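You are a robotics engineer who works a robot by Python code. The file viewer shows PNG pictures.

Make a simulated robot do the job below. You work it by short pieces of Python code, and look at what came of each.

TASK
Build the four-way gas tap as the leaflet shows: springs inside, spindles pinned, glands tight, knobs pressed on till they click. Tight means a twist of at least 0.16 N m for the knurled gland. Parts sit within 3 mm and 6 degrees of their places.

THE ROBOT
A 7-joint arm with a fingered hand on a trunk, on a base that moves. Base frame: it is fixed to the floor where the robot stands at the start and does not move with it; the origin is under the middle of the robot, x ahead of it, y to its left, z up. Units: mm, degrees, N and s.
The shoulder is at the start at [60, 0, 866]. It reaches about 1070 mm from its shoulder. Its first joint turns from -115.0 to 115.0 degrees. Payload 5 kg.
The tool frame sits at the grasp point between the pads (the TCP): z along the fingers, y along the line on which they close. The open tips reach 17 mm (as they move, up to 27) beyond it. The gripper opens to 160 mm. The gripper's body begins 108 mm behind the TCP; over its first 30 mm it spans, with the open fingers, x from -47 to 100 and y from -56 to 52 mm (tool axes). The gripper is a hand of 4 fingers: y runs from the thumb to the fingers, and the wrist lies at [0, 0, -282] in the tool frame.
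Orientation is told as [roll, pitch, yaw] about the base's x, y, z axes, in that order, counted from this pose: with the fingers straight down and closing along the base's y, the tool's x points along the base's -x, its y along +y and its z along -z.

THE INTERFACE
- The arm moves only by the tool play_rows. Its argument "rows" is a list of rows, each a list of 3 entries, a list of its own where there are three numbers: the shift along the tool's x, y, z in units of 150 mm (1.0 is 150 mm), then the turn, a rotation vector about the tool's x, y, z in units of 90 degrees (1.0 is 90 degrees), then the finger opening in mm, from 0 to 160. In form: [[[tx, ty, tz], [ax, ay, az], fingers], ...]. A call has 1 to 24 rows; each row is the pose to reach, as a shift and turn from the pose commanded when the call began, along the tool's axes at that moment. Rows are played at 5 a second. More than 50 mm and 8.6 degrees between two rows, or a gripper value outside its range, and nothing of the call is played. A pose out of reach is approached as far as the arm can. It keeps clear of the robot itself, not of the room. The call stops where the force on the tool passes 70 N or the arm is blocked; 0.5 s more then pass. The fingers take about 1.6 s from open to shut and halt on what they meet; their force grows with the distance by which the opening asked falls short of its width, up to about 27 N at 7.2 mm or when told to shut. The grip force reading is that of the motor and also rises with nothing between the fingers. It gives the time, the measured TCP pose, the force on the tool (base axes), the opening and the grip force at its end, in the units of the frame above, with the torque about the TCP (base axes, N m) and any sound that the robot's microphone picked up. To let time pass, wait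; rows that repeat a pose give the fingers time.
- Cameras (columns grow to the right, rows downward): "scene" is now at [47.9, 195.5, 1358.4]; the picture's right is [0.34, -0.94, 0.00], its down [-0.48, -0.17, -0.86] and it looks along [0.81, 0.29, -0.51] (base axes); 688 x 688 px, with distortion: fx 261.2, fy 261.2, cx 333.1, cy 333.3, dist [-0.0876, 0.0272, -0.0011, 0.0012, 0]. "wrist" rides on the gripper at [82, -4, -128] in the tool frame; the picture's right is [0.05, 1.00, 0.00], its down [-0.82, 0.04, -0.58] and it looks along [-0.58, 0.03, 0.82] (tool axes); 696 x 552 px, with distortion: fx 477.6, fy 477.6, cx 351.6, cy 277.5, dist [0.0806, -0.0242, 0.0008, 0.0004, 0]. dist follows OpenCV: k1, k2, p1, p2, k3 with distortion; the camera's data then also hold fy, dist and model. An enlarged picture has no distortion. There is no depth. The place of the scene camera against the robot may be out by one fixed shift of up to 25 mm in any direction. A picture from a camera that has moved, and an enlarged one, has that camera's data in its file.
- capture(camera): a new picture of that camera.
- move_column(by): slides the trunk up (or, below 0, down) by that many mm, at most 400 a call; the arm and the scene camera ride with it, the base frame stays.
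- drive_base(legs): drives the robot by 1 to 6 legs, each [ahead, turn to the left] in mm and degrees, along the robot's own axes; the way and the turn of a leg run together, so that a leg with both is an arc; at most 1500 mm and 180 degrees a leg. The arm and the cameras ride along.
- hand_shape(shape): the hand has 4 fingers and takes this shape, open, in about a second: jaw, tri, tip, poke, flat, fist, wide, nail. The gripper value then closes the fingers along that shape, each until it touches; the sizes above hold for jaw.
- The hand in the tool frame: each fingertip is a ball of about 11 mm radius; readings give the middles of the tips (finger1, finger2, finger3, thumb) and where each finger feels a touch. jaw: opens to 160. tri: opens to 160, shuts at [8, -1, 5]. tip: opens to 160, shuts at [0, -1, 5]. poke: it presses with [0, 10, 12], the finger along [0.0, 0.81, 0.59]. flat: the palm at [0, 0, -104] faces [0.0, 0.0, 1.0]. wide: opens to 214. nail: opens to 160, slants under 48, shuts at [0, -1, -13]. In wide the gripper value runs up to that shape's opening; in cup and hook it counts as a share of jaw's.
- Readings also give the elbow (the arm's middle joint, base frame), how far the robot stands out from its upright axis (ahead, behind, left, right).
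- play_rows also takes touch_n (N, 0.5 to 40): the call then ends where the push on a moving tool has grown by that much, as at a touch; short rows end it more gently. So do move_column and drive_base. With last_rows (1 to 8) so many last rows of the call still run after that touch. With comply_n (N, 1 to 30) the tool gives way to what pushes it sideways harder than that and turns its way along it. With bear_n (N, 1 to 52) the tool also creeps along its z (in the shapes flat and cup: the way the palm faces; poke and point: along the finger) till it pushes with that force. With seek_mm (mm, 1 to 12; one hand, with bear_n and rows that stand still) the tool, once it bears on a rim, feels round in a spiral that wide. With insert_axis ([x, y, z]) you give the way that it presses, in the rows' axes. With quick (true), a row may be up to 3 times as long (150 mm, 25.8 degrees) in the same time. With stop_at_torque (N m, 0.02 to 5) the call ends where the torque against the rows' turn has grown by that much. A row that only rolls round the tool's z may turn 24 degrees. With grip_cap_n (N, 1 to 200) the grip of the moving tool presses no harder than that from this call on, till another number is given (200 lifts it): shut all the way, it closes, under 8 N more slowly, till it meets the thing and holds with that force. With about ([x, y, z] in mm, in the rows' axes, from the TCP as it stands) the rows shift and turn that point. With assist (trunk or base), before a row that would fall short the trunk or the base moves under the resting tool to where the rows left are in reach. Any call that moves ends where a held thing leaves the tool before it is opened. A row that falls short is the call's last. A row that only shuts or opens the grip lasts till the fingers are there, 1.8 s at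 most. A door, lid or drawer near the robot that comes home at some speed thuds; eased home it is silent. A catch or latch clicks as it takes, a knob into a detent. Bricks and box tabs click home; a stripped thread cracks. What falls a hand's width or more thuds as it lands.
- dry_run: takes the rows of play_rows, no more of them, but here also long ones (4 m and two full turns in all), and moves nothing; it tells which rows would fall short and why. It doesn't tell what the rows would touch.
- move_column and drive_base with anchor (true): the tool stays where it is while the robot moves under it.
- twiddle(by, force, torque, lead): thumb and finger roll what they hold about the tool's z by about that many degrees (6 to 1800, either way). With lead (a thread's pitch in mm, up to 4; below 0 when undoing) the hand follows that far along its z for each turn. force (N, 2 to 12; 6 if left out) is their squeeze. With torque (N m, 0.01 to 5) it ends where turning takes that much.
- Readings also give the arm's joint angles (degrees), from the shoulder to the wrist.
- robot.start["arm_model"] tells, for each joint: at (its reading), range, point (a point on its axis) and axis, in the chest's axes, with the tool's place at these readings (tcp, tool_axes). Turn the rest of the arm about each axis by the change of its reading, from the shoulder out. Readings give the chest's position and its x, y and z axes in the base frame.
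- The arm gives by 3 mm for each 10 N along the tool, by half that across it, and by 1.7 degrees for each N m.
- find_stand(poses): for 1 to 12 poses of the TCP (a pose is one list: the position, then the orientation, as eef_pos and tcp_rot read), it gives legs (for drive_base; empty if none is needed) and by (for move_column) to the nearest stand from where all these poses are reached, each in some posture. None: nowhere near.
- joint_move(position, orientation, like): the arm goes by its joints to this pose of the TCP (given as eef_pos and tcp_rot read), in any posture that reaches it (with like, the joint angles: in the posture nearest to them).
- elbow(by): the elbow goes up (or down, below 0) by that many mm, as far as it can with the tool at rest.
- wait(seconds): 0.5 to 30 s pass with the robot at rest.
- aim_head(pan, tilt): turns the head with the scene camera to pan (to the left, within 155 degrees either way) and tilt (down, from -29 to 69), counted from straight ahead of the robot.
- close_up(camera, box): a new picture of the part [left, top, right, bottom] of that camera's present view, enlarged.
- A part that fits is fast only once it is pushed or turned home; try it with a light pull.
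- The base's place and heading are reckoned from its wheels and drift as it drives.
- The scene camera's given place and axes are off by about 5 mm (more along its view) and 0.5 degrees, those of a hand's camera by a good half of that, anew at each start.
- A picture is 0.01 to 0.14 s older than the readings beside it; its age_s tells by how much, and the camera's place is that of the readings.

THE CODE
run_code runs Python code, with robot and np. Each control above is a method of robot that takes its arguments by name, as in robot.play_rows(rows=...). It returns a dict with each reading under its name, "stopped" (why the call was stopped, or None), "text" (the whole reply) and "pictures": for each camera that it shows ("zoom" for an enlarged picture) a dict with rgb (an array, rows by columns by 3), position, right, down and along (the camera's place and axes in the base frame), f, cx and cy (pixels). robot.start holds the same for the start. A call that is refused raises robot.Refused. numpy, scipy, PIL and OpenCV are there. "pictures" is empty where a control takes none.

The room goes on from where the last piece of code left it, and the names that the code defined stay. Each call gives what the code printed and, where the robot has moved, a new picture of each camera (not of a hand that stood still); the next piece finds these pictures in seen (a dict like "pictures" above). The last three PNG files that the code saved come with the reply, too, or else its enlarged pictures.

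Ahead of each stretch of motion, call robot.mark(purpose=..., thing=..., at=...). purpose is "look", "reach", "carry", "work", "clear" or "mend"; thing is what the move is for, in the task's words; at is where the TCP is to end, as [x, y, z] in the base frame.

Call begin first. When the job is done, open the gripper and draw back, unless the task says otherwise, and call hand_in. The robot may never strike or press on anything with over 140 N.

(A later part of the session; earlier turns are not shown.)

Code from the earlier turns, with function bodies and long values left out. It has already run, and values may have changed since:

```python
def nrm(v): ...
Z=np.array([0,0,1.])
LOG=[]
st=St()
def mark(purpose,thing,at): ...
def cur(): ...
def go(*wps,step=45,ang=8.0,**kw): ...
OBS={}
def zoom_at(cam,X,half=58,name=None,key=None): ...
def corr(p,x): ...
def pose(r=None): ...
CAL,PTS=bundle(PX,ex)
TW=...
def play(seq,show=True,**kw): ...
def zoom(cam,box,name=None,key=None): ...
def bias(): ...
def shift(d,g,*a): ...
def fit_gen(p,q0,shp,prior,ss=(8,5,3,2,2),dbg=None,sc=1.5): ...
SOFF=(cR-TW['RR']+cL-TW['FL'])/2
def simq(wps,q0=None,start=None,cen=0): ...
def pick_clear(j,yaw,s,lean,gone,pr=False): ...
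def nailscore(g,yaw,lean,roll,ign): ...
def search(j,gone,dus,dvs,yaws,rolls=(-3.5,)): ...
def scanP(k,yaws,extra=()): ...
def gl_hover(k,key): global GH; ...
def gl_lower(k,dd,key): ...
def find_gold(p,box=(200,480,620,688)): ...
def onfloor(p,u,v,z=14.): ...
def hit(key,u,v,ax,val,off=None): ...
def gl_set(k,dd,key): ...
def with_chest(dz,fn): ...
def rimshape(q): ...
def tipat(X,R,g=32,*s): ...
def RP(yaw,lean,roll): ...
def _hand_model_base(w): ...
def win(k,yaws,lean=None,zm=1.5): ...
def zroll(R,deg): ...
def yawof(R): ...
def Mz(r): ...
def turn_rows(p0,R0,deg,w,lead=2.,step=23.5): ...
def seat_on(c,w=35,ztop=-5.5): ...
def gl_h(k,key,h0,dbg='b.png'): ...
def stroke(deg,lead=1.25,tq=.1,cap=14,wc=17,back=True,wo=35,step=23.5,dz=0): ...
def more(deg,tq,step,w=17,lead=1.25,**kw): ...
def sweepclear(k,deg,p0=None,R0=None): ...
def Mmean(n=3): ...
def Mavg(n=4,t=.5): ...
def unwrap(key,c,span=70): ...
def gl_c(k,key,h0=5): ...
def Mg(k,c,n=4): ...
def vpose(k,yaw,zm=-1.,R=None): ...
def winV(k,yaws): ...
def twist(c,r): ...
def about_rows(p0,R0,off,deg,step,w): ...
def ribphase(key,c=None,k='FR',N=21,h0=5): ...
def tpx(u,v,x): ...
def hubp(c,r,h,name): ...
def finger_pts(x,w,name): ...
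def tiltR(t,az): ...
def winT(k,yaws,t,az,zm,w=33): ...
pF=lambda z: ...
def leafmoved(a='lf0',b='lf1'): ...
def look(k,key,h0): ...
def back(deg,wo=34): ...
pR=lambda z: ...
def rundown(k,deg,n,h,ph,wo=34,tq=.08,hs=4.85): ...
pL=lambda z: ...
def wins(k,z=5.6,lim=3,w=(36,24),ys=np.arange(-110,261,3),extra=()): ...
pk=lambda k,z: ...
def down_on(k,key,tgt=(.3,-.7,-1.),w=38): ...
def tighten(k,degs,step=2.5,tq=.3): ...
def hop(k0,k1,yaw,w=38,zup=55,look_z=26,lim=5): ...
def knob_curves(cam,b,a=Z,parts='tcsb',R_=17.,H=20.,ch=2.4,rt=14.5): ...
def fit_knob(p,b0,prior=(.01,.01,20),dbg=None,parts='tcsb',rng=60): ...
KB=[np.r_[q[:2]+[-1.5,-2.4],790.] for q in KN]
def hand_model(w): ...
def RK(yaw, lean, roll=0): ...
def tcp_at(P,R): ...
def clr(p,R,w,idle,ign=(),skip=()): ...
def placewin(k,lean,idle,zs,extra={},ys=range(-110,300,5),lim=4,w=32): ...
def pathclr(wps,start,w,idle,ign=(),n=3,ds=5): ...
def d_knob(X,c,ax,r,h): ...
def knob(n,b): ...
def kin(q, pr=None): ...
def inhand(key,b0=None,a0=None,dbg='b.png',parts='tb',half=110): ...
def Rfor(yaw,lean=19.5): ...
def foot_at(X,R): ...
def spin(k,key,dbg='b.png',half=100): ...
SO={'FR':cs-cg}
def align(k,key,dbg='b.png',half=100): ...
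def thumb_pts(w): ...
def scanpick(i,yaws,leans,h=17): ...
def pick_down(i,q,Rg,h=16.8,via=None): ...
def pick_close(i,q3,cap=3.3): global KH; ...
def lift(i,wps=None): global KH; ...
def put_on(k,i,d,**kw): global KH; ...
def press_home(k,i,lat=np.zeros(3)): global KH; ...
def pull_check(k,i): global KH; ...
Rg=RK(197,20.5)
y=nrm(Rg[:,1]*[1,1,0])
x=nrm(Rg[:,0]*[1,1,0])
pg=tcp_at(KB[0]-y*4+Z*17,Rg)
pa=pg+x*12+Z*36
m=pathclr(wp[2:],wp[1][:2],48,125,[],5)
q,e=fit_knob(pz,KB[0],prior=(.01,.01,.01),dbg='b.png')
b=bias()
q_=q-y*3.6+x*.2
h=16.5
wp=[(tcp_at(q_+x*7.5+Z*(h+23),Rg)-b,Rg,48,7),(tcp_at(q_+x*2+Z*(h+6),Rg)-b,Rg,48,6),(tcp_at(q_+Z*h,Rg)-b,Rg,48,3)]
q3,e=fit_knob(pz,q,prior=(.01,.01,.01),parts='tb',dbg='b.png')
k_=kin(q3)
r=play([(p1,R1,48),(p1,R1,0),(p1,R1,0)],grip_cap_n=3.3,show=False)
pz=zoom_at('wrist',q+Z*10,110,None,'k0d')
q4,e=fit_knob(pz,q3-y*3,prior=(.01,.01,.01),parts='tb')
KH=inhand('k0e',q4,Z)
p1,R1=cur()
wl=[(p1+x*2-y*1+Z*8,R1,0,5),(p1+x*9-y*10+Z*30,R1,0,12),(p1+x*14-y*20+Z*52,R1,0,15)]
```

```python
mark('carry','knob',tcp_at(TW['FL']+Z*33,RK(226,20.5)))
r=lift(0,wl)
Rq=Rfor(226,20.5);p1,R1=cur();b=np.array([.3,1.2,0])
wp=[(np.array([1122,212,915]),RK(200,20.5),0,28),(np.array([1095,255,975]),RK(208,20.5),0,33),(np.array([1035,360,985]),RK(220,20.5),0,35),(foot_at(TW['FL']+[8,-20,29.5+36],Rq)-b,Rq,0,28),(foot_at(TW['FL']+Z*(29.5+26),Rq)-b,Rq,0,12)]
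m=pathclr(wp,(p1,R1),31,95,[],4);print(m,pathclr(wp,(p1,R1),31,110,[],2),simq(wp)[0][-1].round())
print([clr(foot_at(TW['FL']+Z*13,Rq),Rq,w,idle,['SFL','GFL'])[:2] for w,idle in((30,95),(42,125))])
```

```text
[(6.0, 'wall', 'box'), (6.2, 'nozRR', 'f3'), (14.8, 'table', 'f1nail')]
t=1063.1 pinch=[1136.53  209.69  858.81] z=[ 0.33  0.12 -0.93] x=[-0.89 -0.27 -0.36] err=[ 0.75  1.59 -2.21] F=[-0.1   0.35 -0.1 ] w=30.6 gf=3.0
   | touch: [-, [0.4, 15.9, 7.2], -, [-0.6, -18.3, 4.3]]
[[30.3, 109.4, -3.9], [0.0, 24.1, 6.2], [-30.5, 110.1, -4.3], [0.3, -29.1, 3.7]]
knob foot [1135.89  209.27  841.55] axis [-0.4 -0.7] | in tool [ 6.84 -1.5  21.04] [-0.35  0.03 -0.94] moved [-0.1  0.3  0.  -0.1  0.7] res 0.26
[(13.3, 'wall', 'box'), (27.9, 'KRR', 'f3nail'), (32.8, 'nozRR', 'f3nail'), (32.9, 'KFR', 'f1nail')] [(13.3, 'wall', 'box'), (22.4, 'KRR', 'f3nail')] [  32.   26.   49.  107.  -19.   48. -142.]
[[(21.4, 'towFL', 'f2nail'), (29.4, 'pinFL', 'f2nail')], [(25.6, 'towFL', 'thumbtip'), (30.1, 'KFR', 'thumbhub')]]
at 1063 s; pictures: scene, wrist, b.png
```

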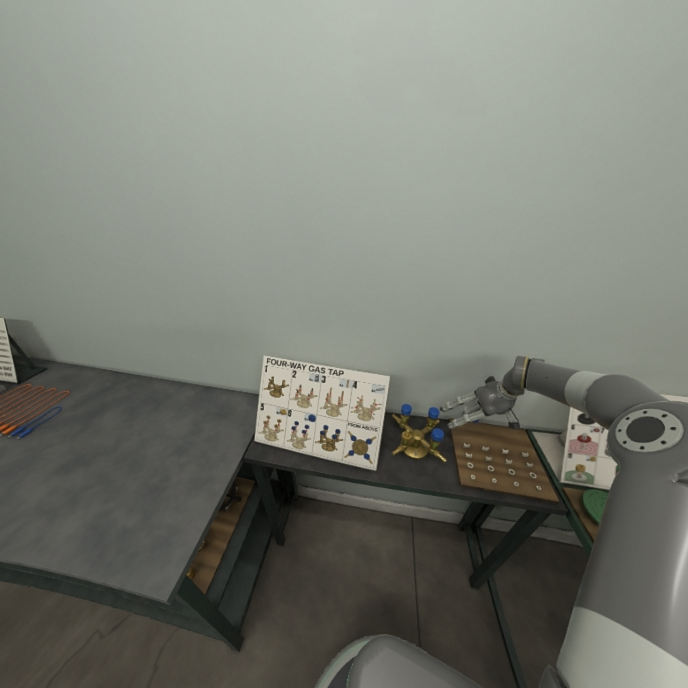

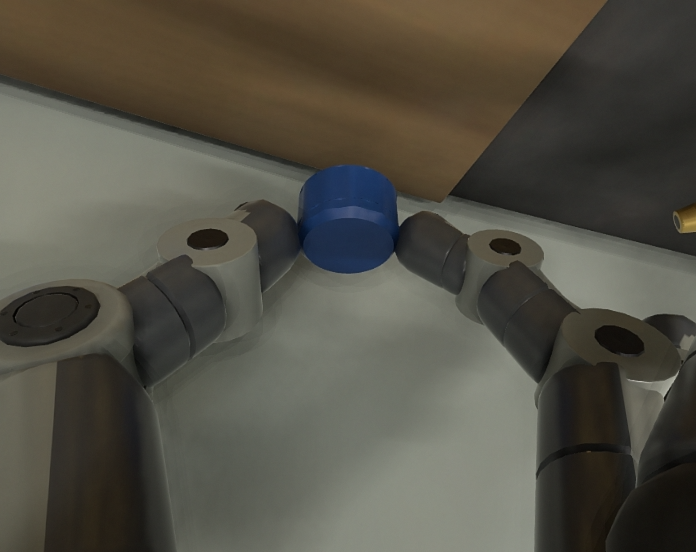

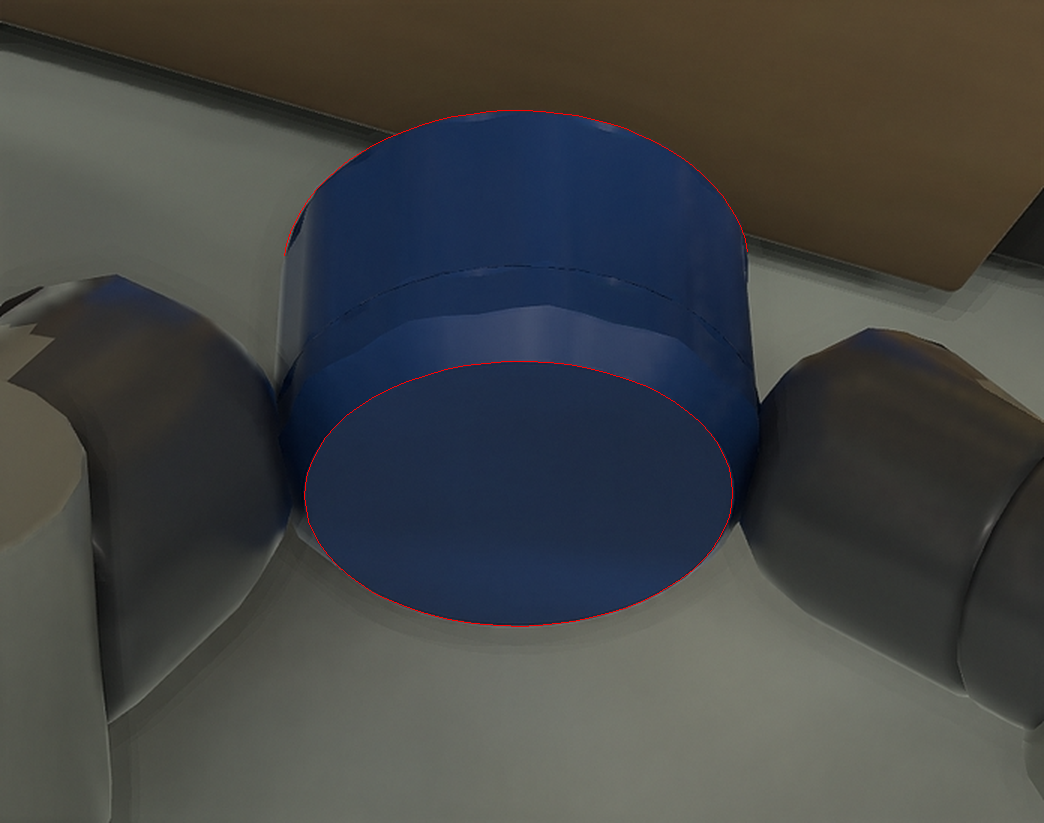

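```python
r=go(*wp,grip_cap_n=6);print(r['fingertips'],r['joint angles'])
KH=inhand('k0h',dbg=None);cg,cs,f=spin('FL','sFL0')
```

```text
t=1066.4 pinch=[987.73 455.58 956.31] z=[ 0.23  0.26 -0.94] x=[-0.65 -0.68 -0.35] err=[-0.65  1.48 -1.04] F=[-0.03 -0.1  -0.6 ] w=29.3 gf=6.2
   | touch: [-, [1.2, 15.6, 6.7], -, [-0.5, -17.4, 4.7]]
[[30.0, 94.1, 5.0], [0.0, 24.1, 6.2], [-29.2, 95.8, 5.3], [0.3, -27.8, 3.6]] [32.4, 26.5, 49.4, 106.9, -19.5, 47.9, -141.9]
knob foot [987.54 454.91 939.02] axis [-1.   0.2] | in tool [ 6.6  -1.48 21.18] [-0.34  0.04 -0.94] moved [-0.1  0.3 -0.  -0.4  1. ] res 0.25
gland-TW [-1.01  0.68  4.7 ] 0.25 spindle top-gland [-0.01 -0.29 24.6 ] 0.4 | spindle top - knob foot [ -0.26  -0.17 -25.12]
at 1066 s; pictures: scene, wrist, b.png
```

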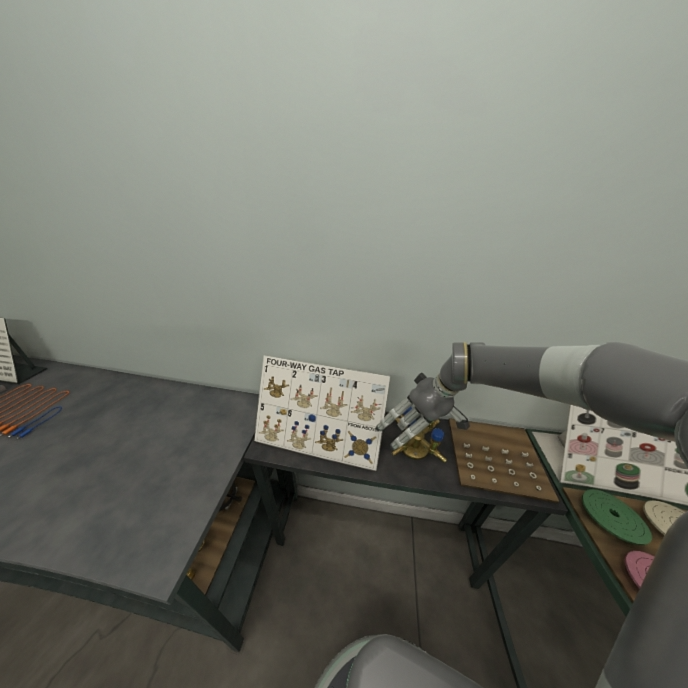

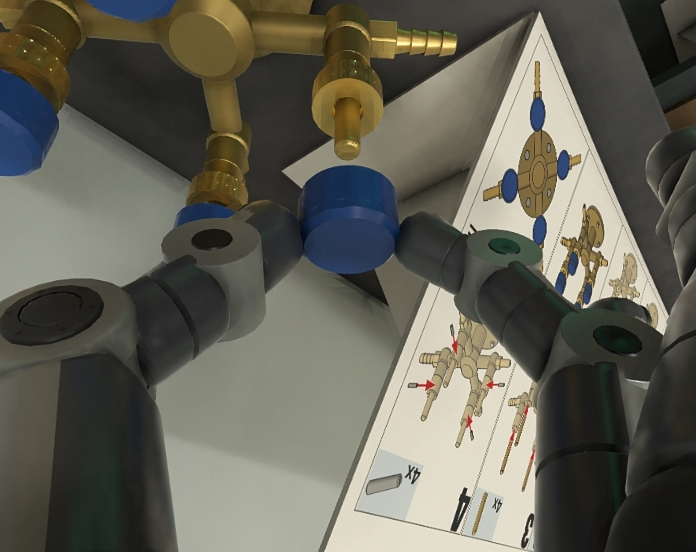

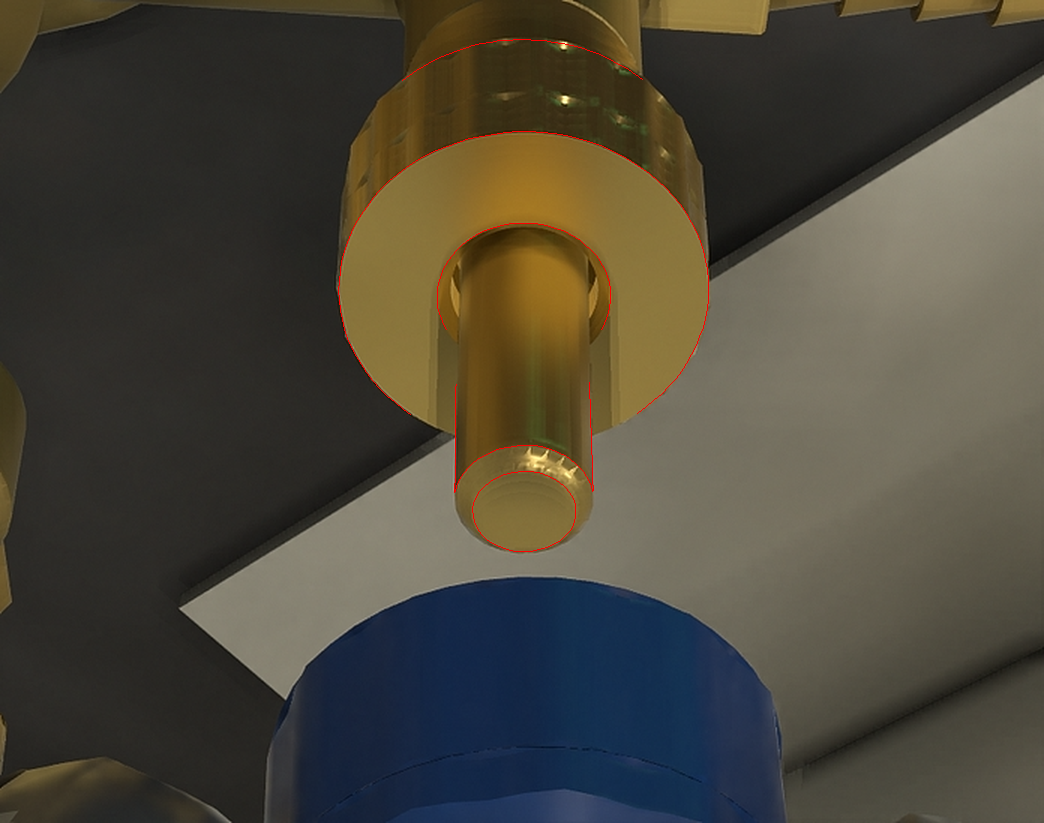

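```python
SO['FL']=cs-cg
r,d=put_on('FL',0,cs-f)
```

```text
t=1067.4 pinch=[988.54 455.6  934.95] z=[ 0.23  0.26 -0.94] x=[-0.65 -0.68 -0.35] err=[ 0.43  1.66 -1.28] F=[-0.69 -0.83 -0.7 ] w=29.3 gf=5.9
   | touch: [-, [1.0, 16.3, 7.4], -, [0.3, -18.1, 3.8]]
knob foot [988.31 454.98 917.67] axis [-1.1  0.2] | in tool [ 6.61 -1.44 21.16] [-0.34  0.04 -0.94] moved [-0.1  0.   0.   0.   0.1] res 0.24
gland-TW [0.11 0.35 4.81] 0.25 | spindle top - knob foot [ 0.09 -0.57 -3.66] | foot over gland 28.26
t=1069.7 pinch=[988.52 453.75 919.6 ] z=[ 0.23  0.26 -0.94] x=[-0.65 -0.68 -0.35] err=[0.32 0.38 0.52] F=[0.02 1.36 1.2 ] w=29.3 gf=5.5
   | touch: [-, [0.8, 16.0, 6.7], -, [-0.2, -17.9, 5.5]]
None
knob foot [988.48 453.52 902.54] axis [-1.8 -0.6] | in tool [ 6.14 -1.28 21.11] [-0.32  0.04 -0.95] moved [-0.   0.2  0.2 -1.1 -0.1] res 0.33
gland-TW [-0.24 -0.64  5.85] 0.24 | spindle top - knob foot [-0.43 -0.1  12.51] | foot over gland 12.09
at 1070 s; pictures: scene, wrist, b.png
```

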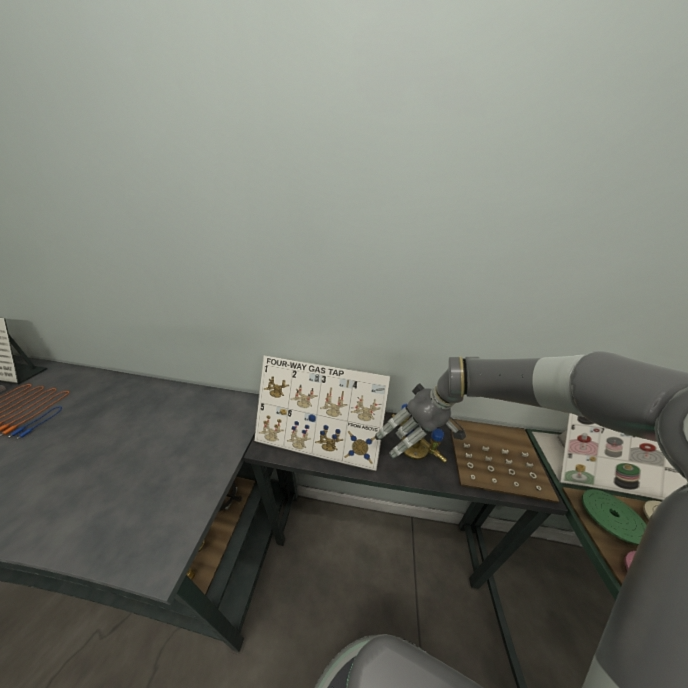

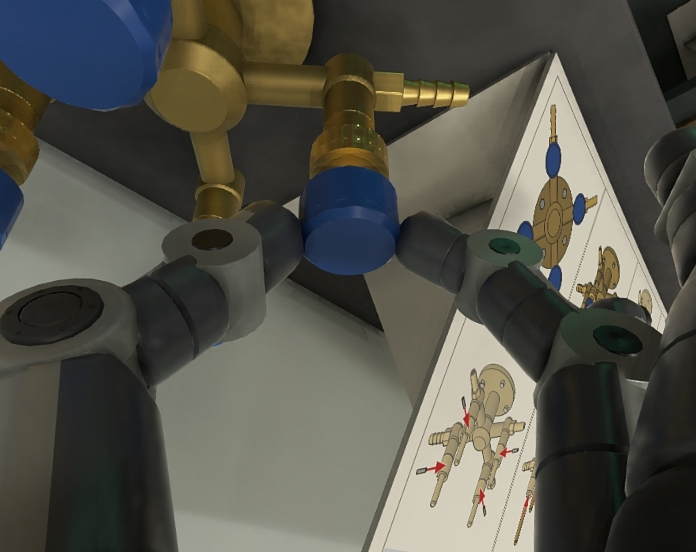

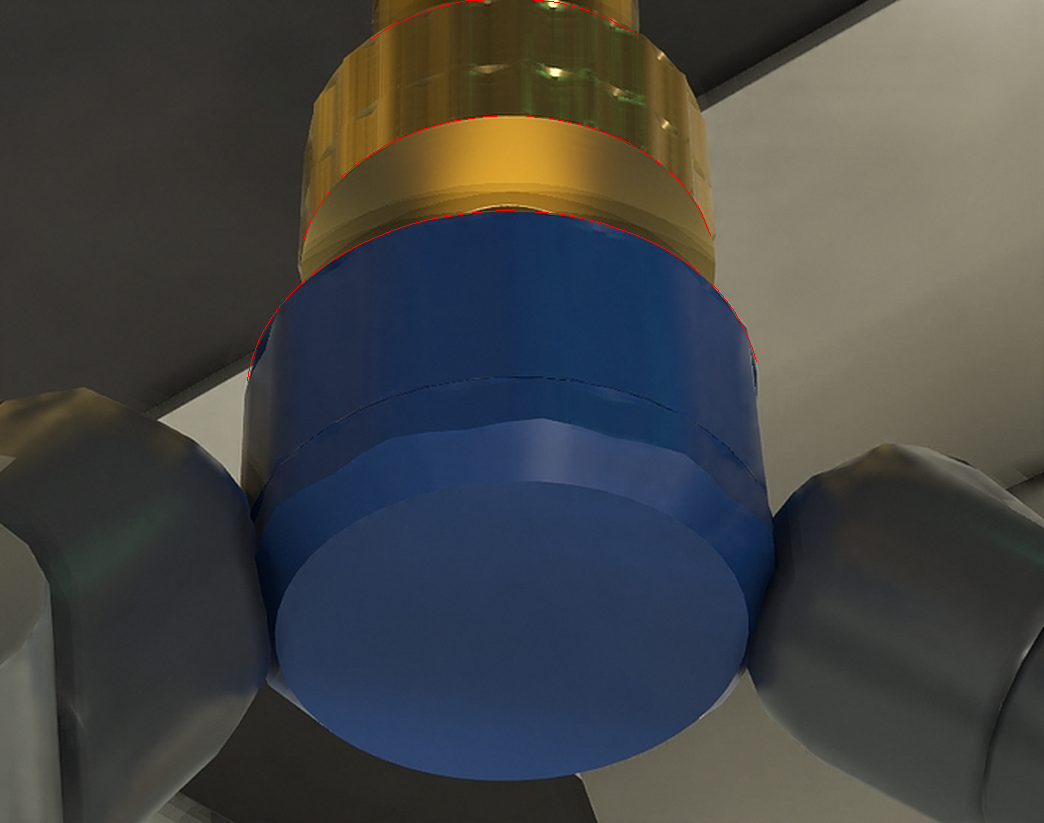

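```python
mark('work','front-left knob: press it on till it clicks',cur()[0]-Z*2)
p1,R1=cur()
r=play([(p1,R1,0),(p1,R1,0)],grip_cap_n=200,show=False);print('grip',r['finger_force'],r['force'],r.get('heard'))
r=go(shift(np.array([0,.3,-8.]),0,1.3),touch_n=13)
KH=inhand('k0k',dbg=None);align('FL','sFL3')
if r.get('heard')=='snap':
    mark('work','front-left knob: light pull to check that it holds',cur()[0]+Z*8)
    p1,R1=cur();u=max(st.r['force'][2],0)*.45+(0 if r['stopped'] else 1.)
    r=play([(p1+Z*z,R1,0) for z in (u/2,u,u+.9,u+1.8,u+2.6,u+2.6,u+2.6)],show=False);print('pull',r['force'],r.get('mean force'),r.get('heard'),r['stopped'])
    KH=inhand('k0l',dbg=None);align('FL','sFL4')
```

```text
grip 26.8 [-0.5, 1.1, 0.4] None
t=1072.8 pinch=[990.35 455.64 917.31] z=[ 0.24  0.27 -0.93] x=[-0.65 -0.67 -0.36] err=[2.14 1.94 6.23] F=[0.52 1.93 3.3 ] w=28.7 gf=27.1
   | touch: [-, [0.4, 16.4, 7.0], -, [-0.4, -18.4, 3.7]]
   | heard: snap
   | stopped in row 7: the force on the tool changed by as much as was asked; the commanded pose now lies on the row's line, as far along as the tool got
knob foot [990.   455.43 900.67] axis [-1.3 -0.5] | in tool [ 6.29 -1.06 20.61] [-0.34  0.04 -0.94] moved [-0.1  0.1  0.4  0.9 -0.2] res 0.28
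gland-TW [-0.14 -0.97  7.63] 0.43 | spindle top - knob foot [-1.85 -2.34 16.16] | foot over gland 8.44
pull [2.3, 3.5, -5.6] [2.16, 3.86, -5.15] None None
knob foot [988.26 455.26 900.59] axis [-1.1 -0.5] | in tool [ 6.33 -1.43 21.26] [-0.34  0.04 -0.94] moved [ 0.4 -0.1 -0.6 -0.1 -0. ] res 0.26
gland-TW [-0.3   0.59  4.89] 0.13 | spindle top - knob foot [-0.27 -0.6  13.51] | foot over gland 11.09
at 1074 s; pictures: scene, wrist, b.png
```

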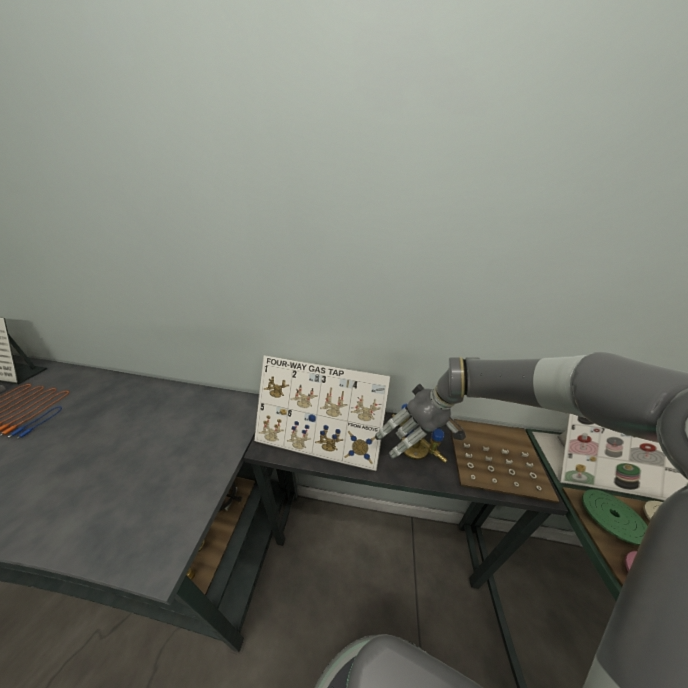

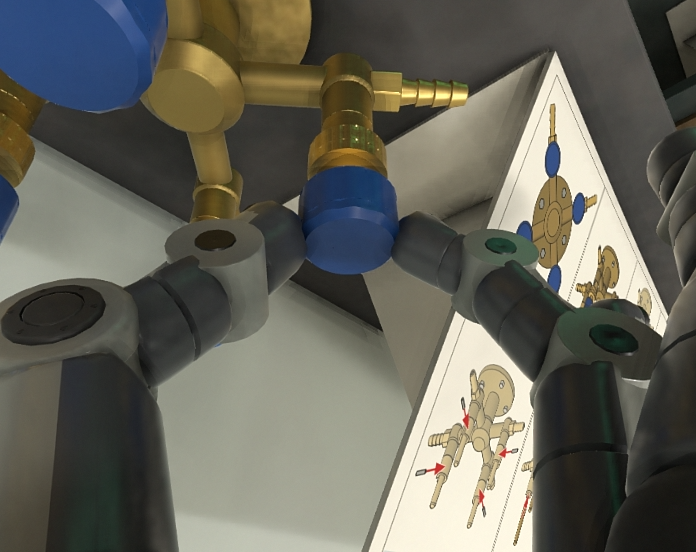

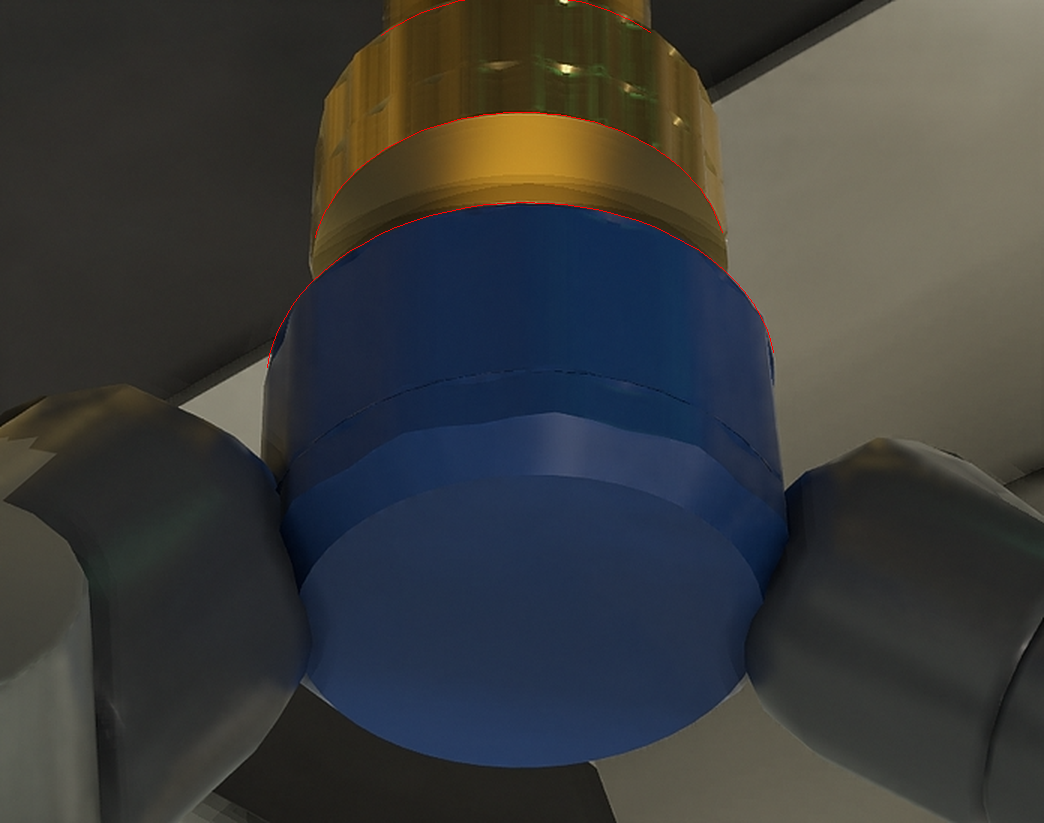

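```python
knob('KFL',TW['FL']+Z*15.5)
p1,R1=cur();Re=RK(212,20)
wp=[(p1-R1[:,2]*14,R1,46,14),(p1-R1[:,2]*48+Z*4,R1,60,34),(np.array([945,380,1030]),RK(218,20),90),(np.array([920,300,1060]),Re,100)]
print(pathclr(wp[:1],(p1,R1),46,125,[],2),pathclr(wp[1:2],wp[0][:2],60,125,['KFL'],2),pathclr(wp[2:],wp[1][:2],100,125,[],3),simq(wp)[0][-1].round())
mark('clear','gas tap',wp[-1][0])
r=play([(p1,R1,46)],grip_cap_n=25,show=False);print(r['force'],r.get('heard'))
r=go(*wp);print(r.get('heard'))
zoom_at('scene',TW['FR']+[44,44,-15],38,'a.png','fin1');zoom('scene',[240,320,600,520],'c.png','fin2');
```

```text
[(5.8, 'KFL', 'f2tip'), (18.6, 'SFL', 'f2tip')] [(30.1, 'SFL', 'f2tip'), (31.9, 'KFR', 'thumbhub')] [(43.5, 'KFR', 'thumbnail'), (52.9, 'KRR', 'thumbnail'), (54.8, 'SFR', 'thumbnail')] [  60.    9.   54.  109.   -6.   63. -162.]
[0.2, 0.4, 0.0] None
t=1078.5 pinch=[ 922.84  301.01 1052.82] z=[ 0.28  0.2  -0.94] x=[-0.8  -0.49 -0.35] err=[ 1.03  0.48 -2.28] F=[ 0.79 -0.15 -0.5 ] w=97.7 gf=0.0
None
at 1079 s; pictures: scene, wrist, a.png, c.png
```

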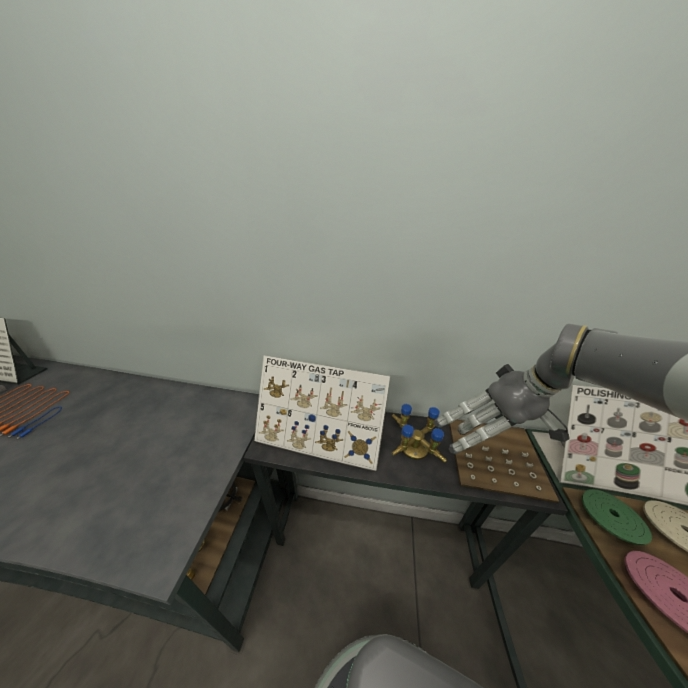

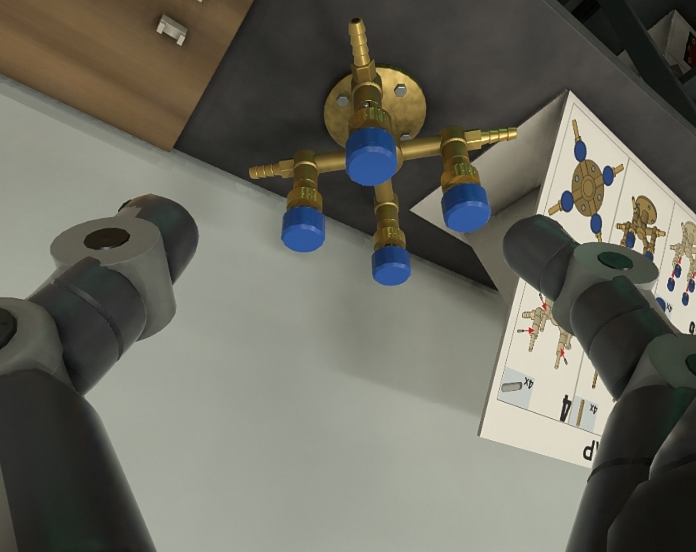

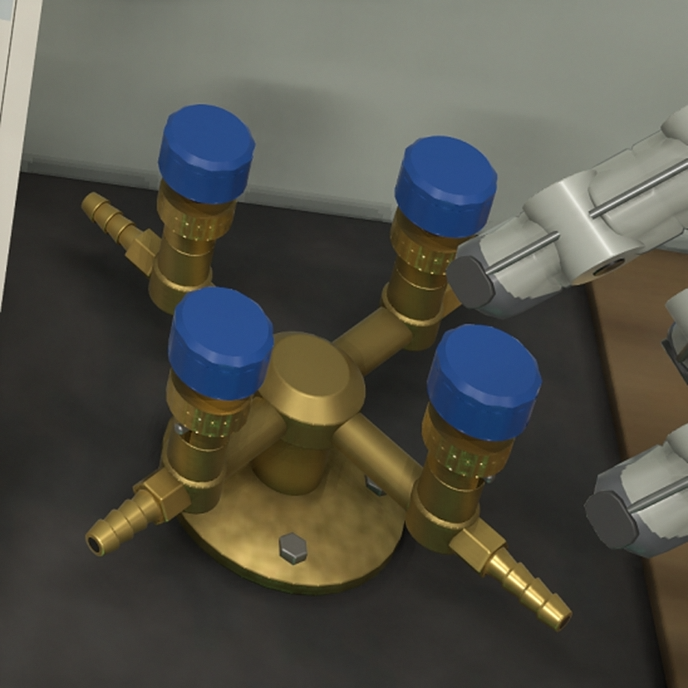

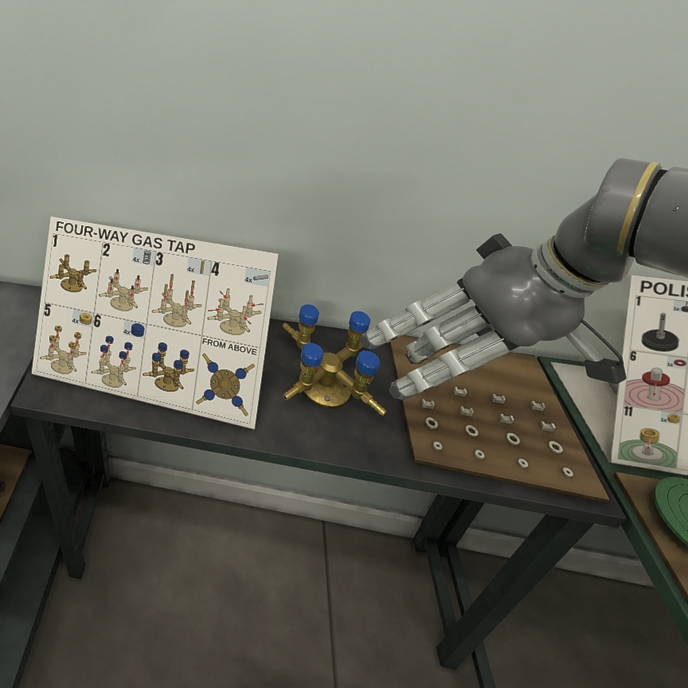

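```python
for k in('FR','FL','RR','RL'):
    pz=zoom_at('wrist',TW[k]+Z*14,58,None,'fin'+k);cam=corr(pz,CAL)
    q,e=fit_knob(pz,TW[k]+Z*15.6,prior=(.01,.01,20),rng=40)
    ps=OBS['fin1'];qs,es=fit_knob(ps,TW[k]+Z*15.6+SOFF,prior=(.01,.01,20),rng=25)
    # two rays through the knob's foot
    A=[];B=[]
    for o,X in((cam['position'],q),(corr(ps,CAL)['position']-SOFF,qs-SOFF)):
        d=nrm(X-o);M=np.eye(3)-np.outer(d,d);A.append(M);B.append(M@o)
    f=lambda v:knob_curves(cam,v[:3],nrm(np.r_[v[3:]/57.3,1]))
    v,e2=fit_gen(pz,np.r_[q,0,0],f,[.01,.01,20,.01,.01],ss=(5,3,2,2))
    print(k,'wrist',(q-TW[k]).round(1),round(e,2),'scene',(qs-SOFF-TW[k]).round(1),round(es,2),'tilt deg',v[3:].round(1))
pm=zoom('scene',[480,340,640,500],None,'mop3')
import cv2
A,B=[OBS[k]['rgb'].astype(np.float32).mean(2)[480:640,365:520] for k in('mop2','mop3')];print('mop leaflet shift px',cv2.phaseCorrelate(A,B)[0])
zoom('scene',[250,345,400,480],None,'lf1');print('tap leaflet shift px',leafmoved())
print('board corner',hit('fin2',414,460,2,790),'max force seen',max(np.linalg.norm(l['force']) for l in LOG))
pz=zoom_at('wrist',TW['FR']+[44,44,-10],150,'a.png','finw')
```

```text
FR wrist [ 1.1  1.4 14.3] 0.51 scene [ 0.9 -0.3 15.6] 0.27 tilt deg [-0.2 -0.5]
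FL wrist [ 1.   2.  14.3] 0.47 scene [ 0.6 -0.3 15.6] 0.25 tilt deg [-0.  -0.4]
RR wrist [ 1.8  1.8 13.8] 0.46 scene [ 1.2  0.  15.6] 0.47 tilt deg [ 0.  -0.5]
RL wrist [ 1.7  2.5 13.8] 0.48 scene [ 0.7  0.1 15.6] 0.48 tilt deg [ 0.1 -0.4]
mop leaflet shift px (0.058351641607870874, 0.11314031261032653)
tap leaflet shift px [0.1  0.12]
board corner [914.1 283.6 790. ] max force seen 13.086634403084698
at 1079 s; pictures: a.png
```

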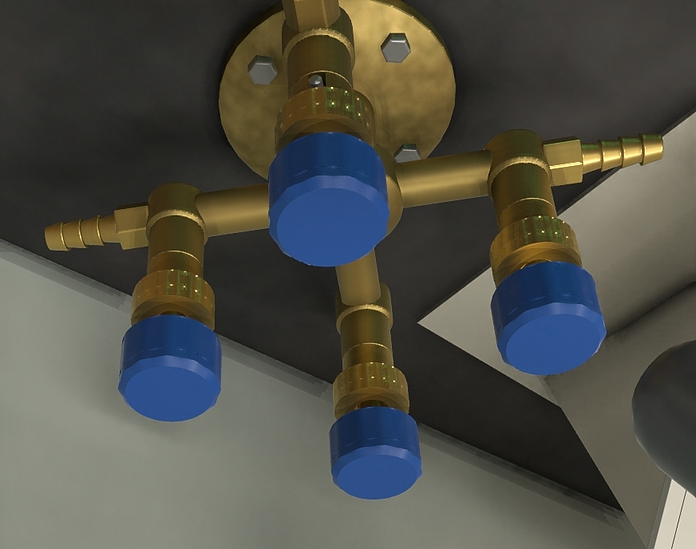

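Request:
hand_in()

```text
Handed in.
```

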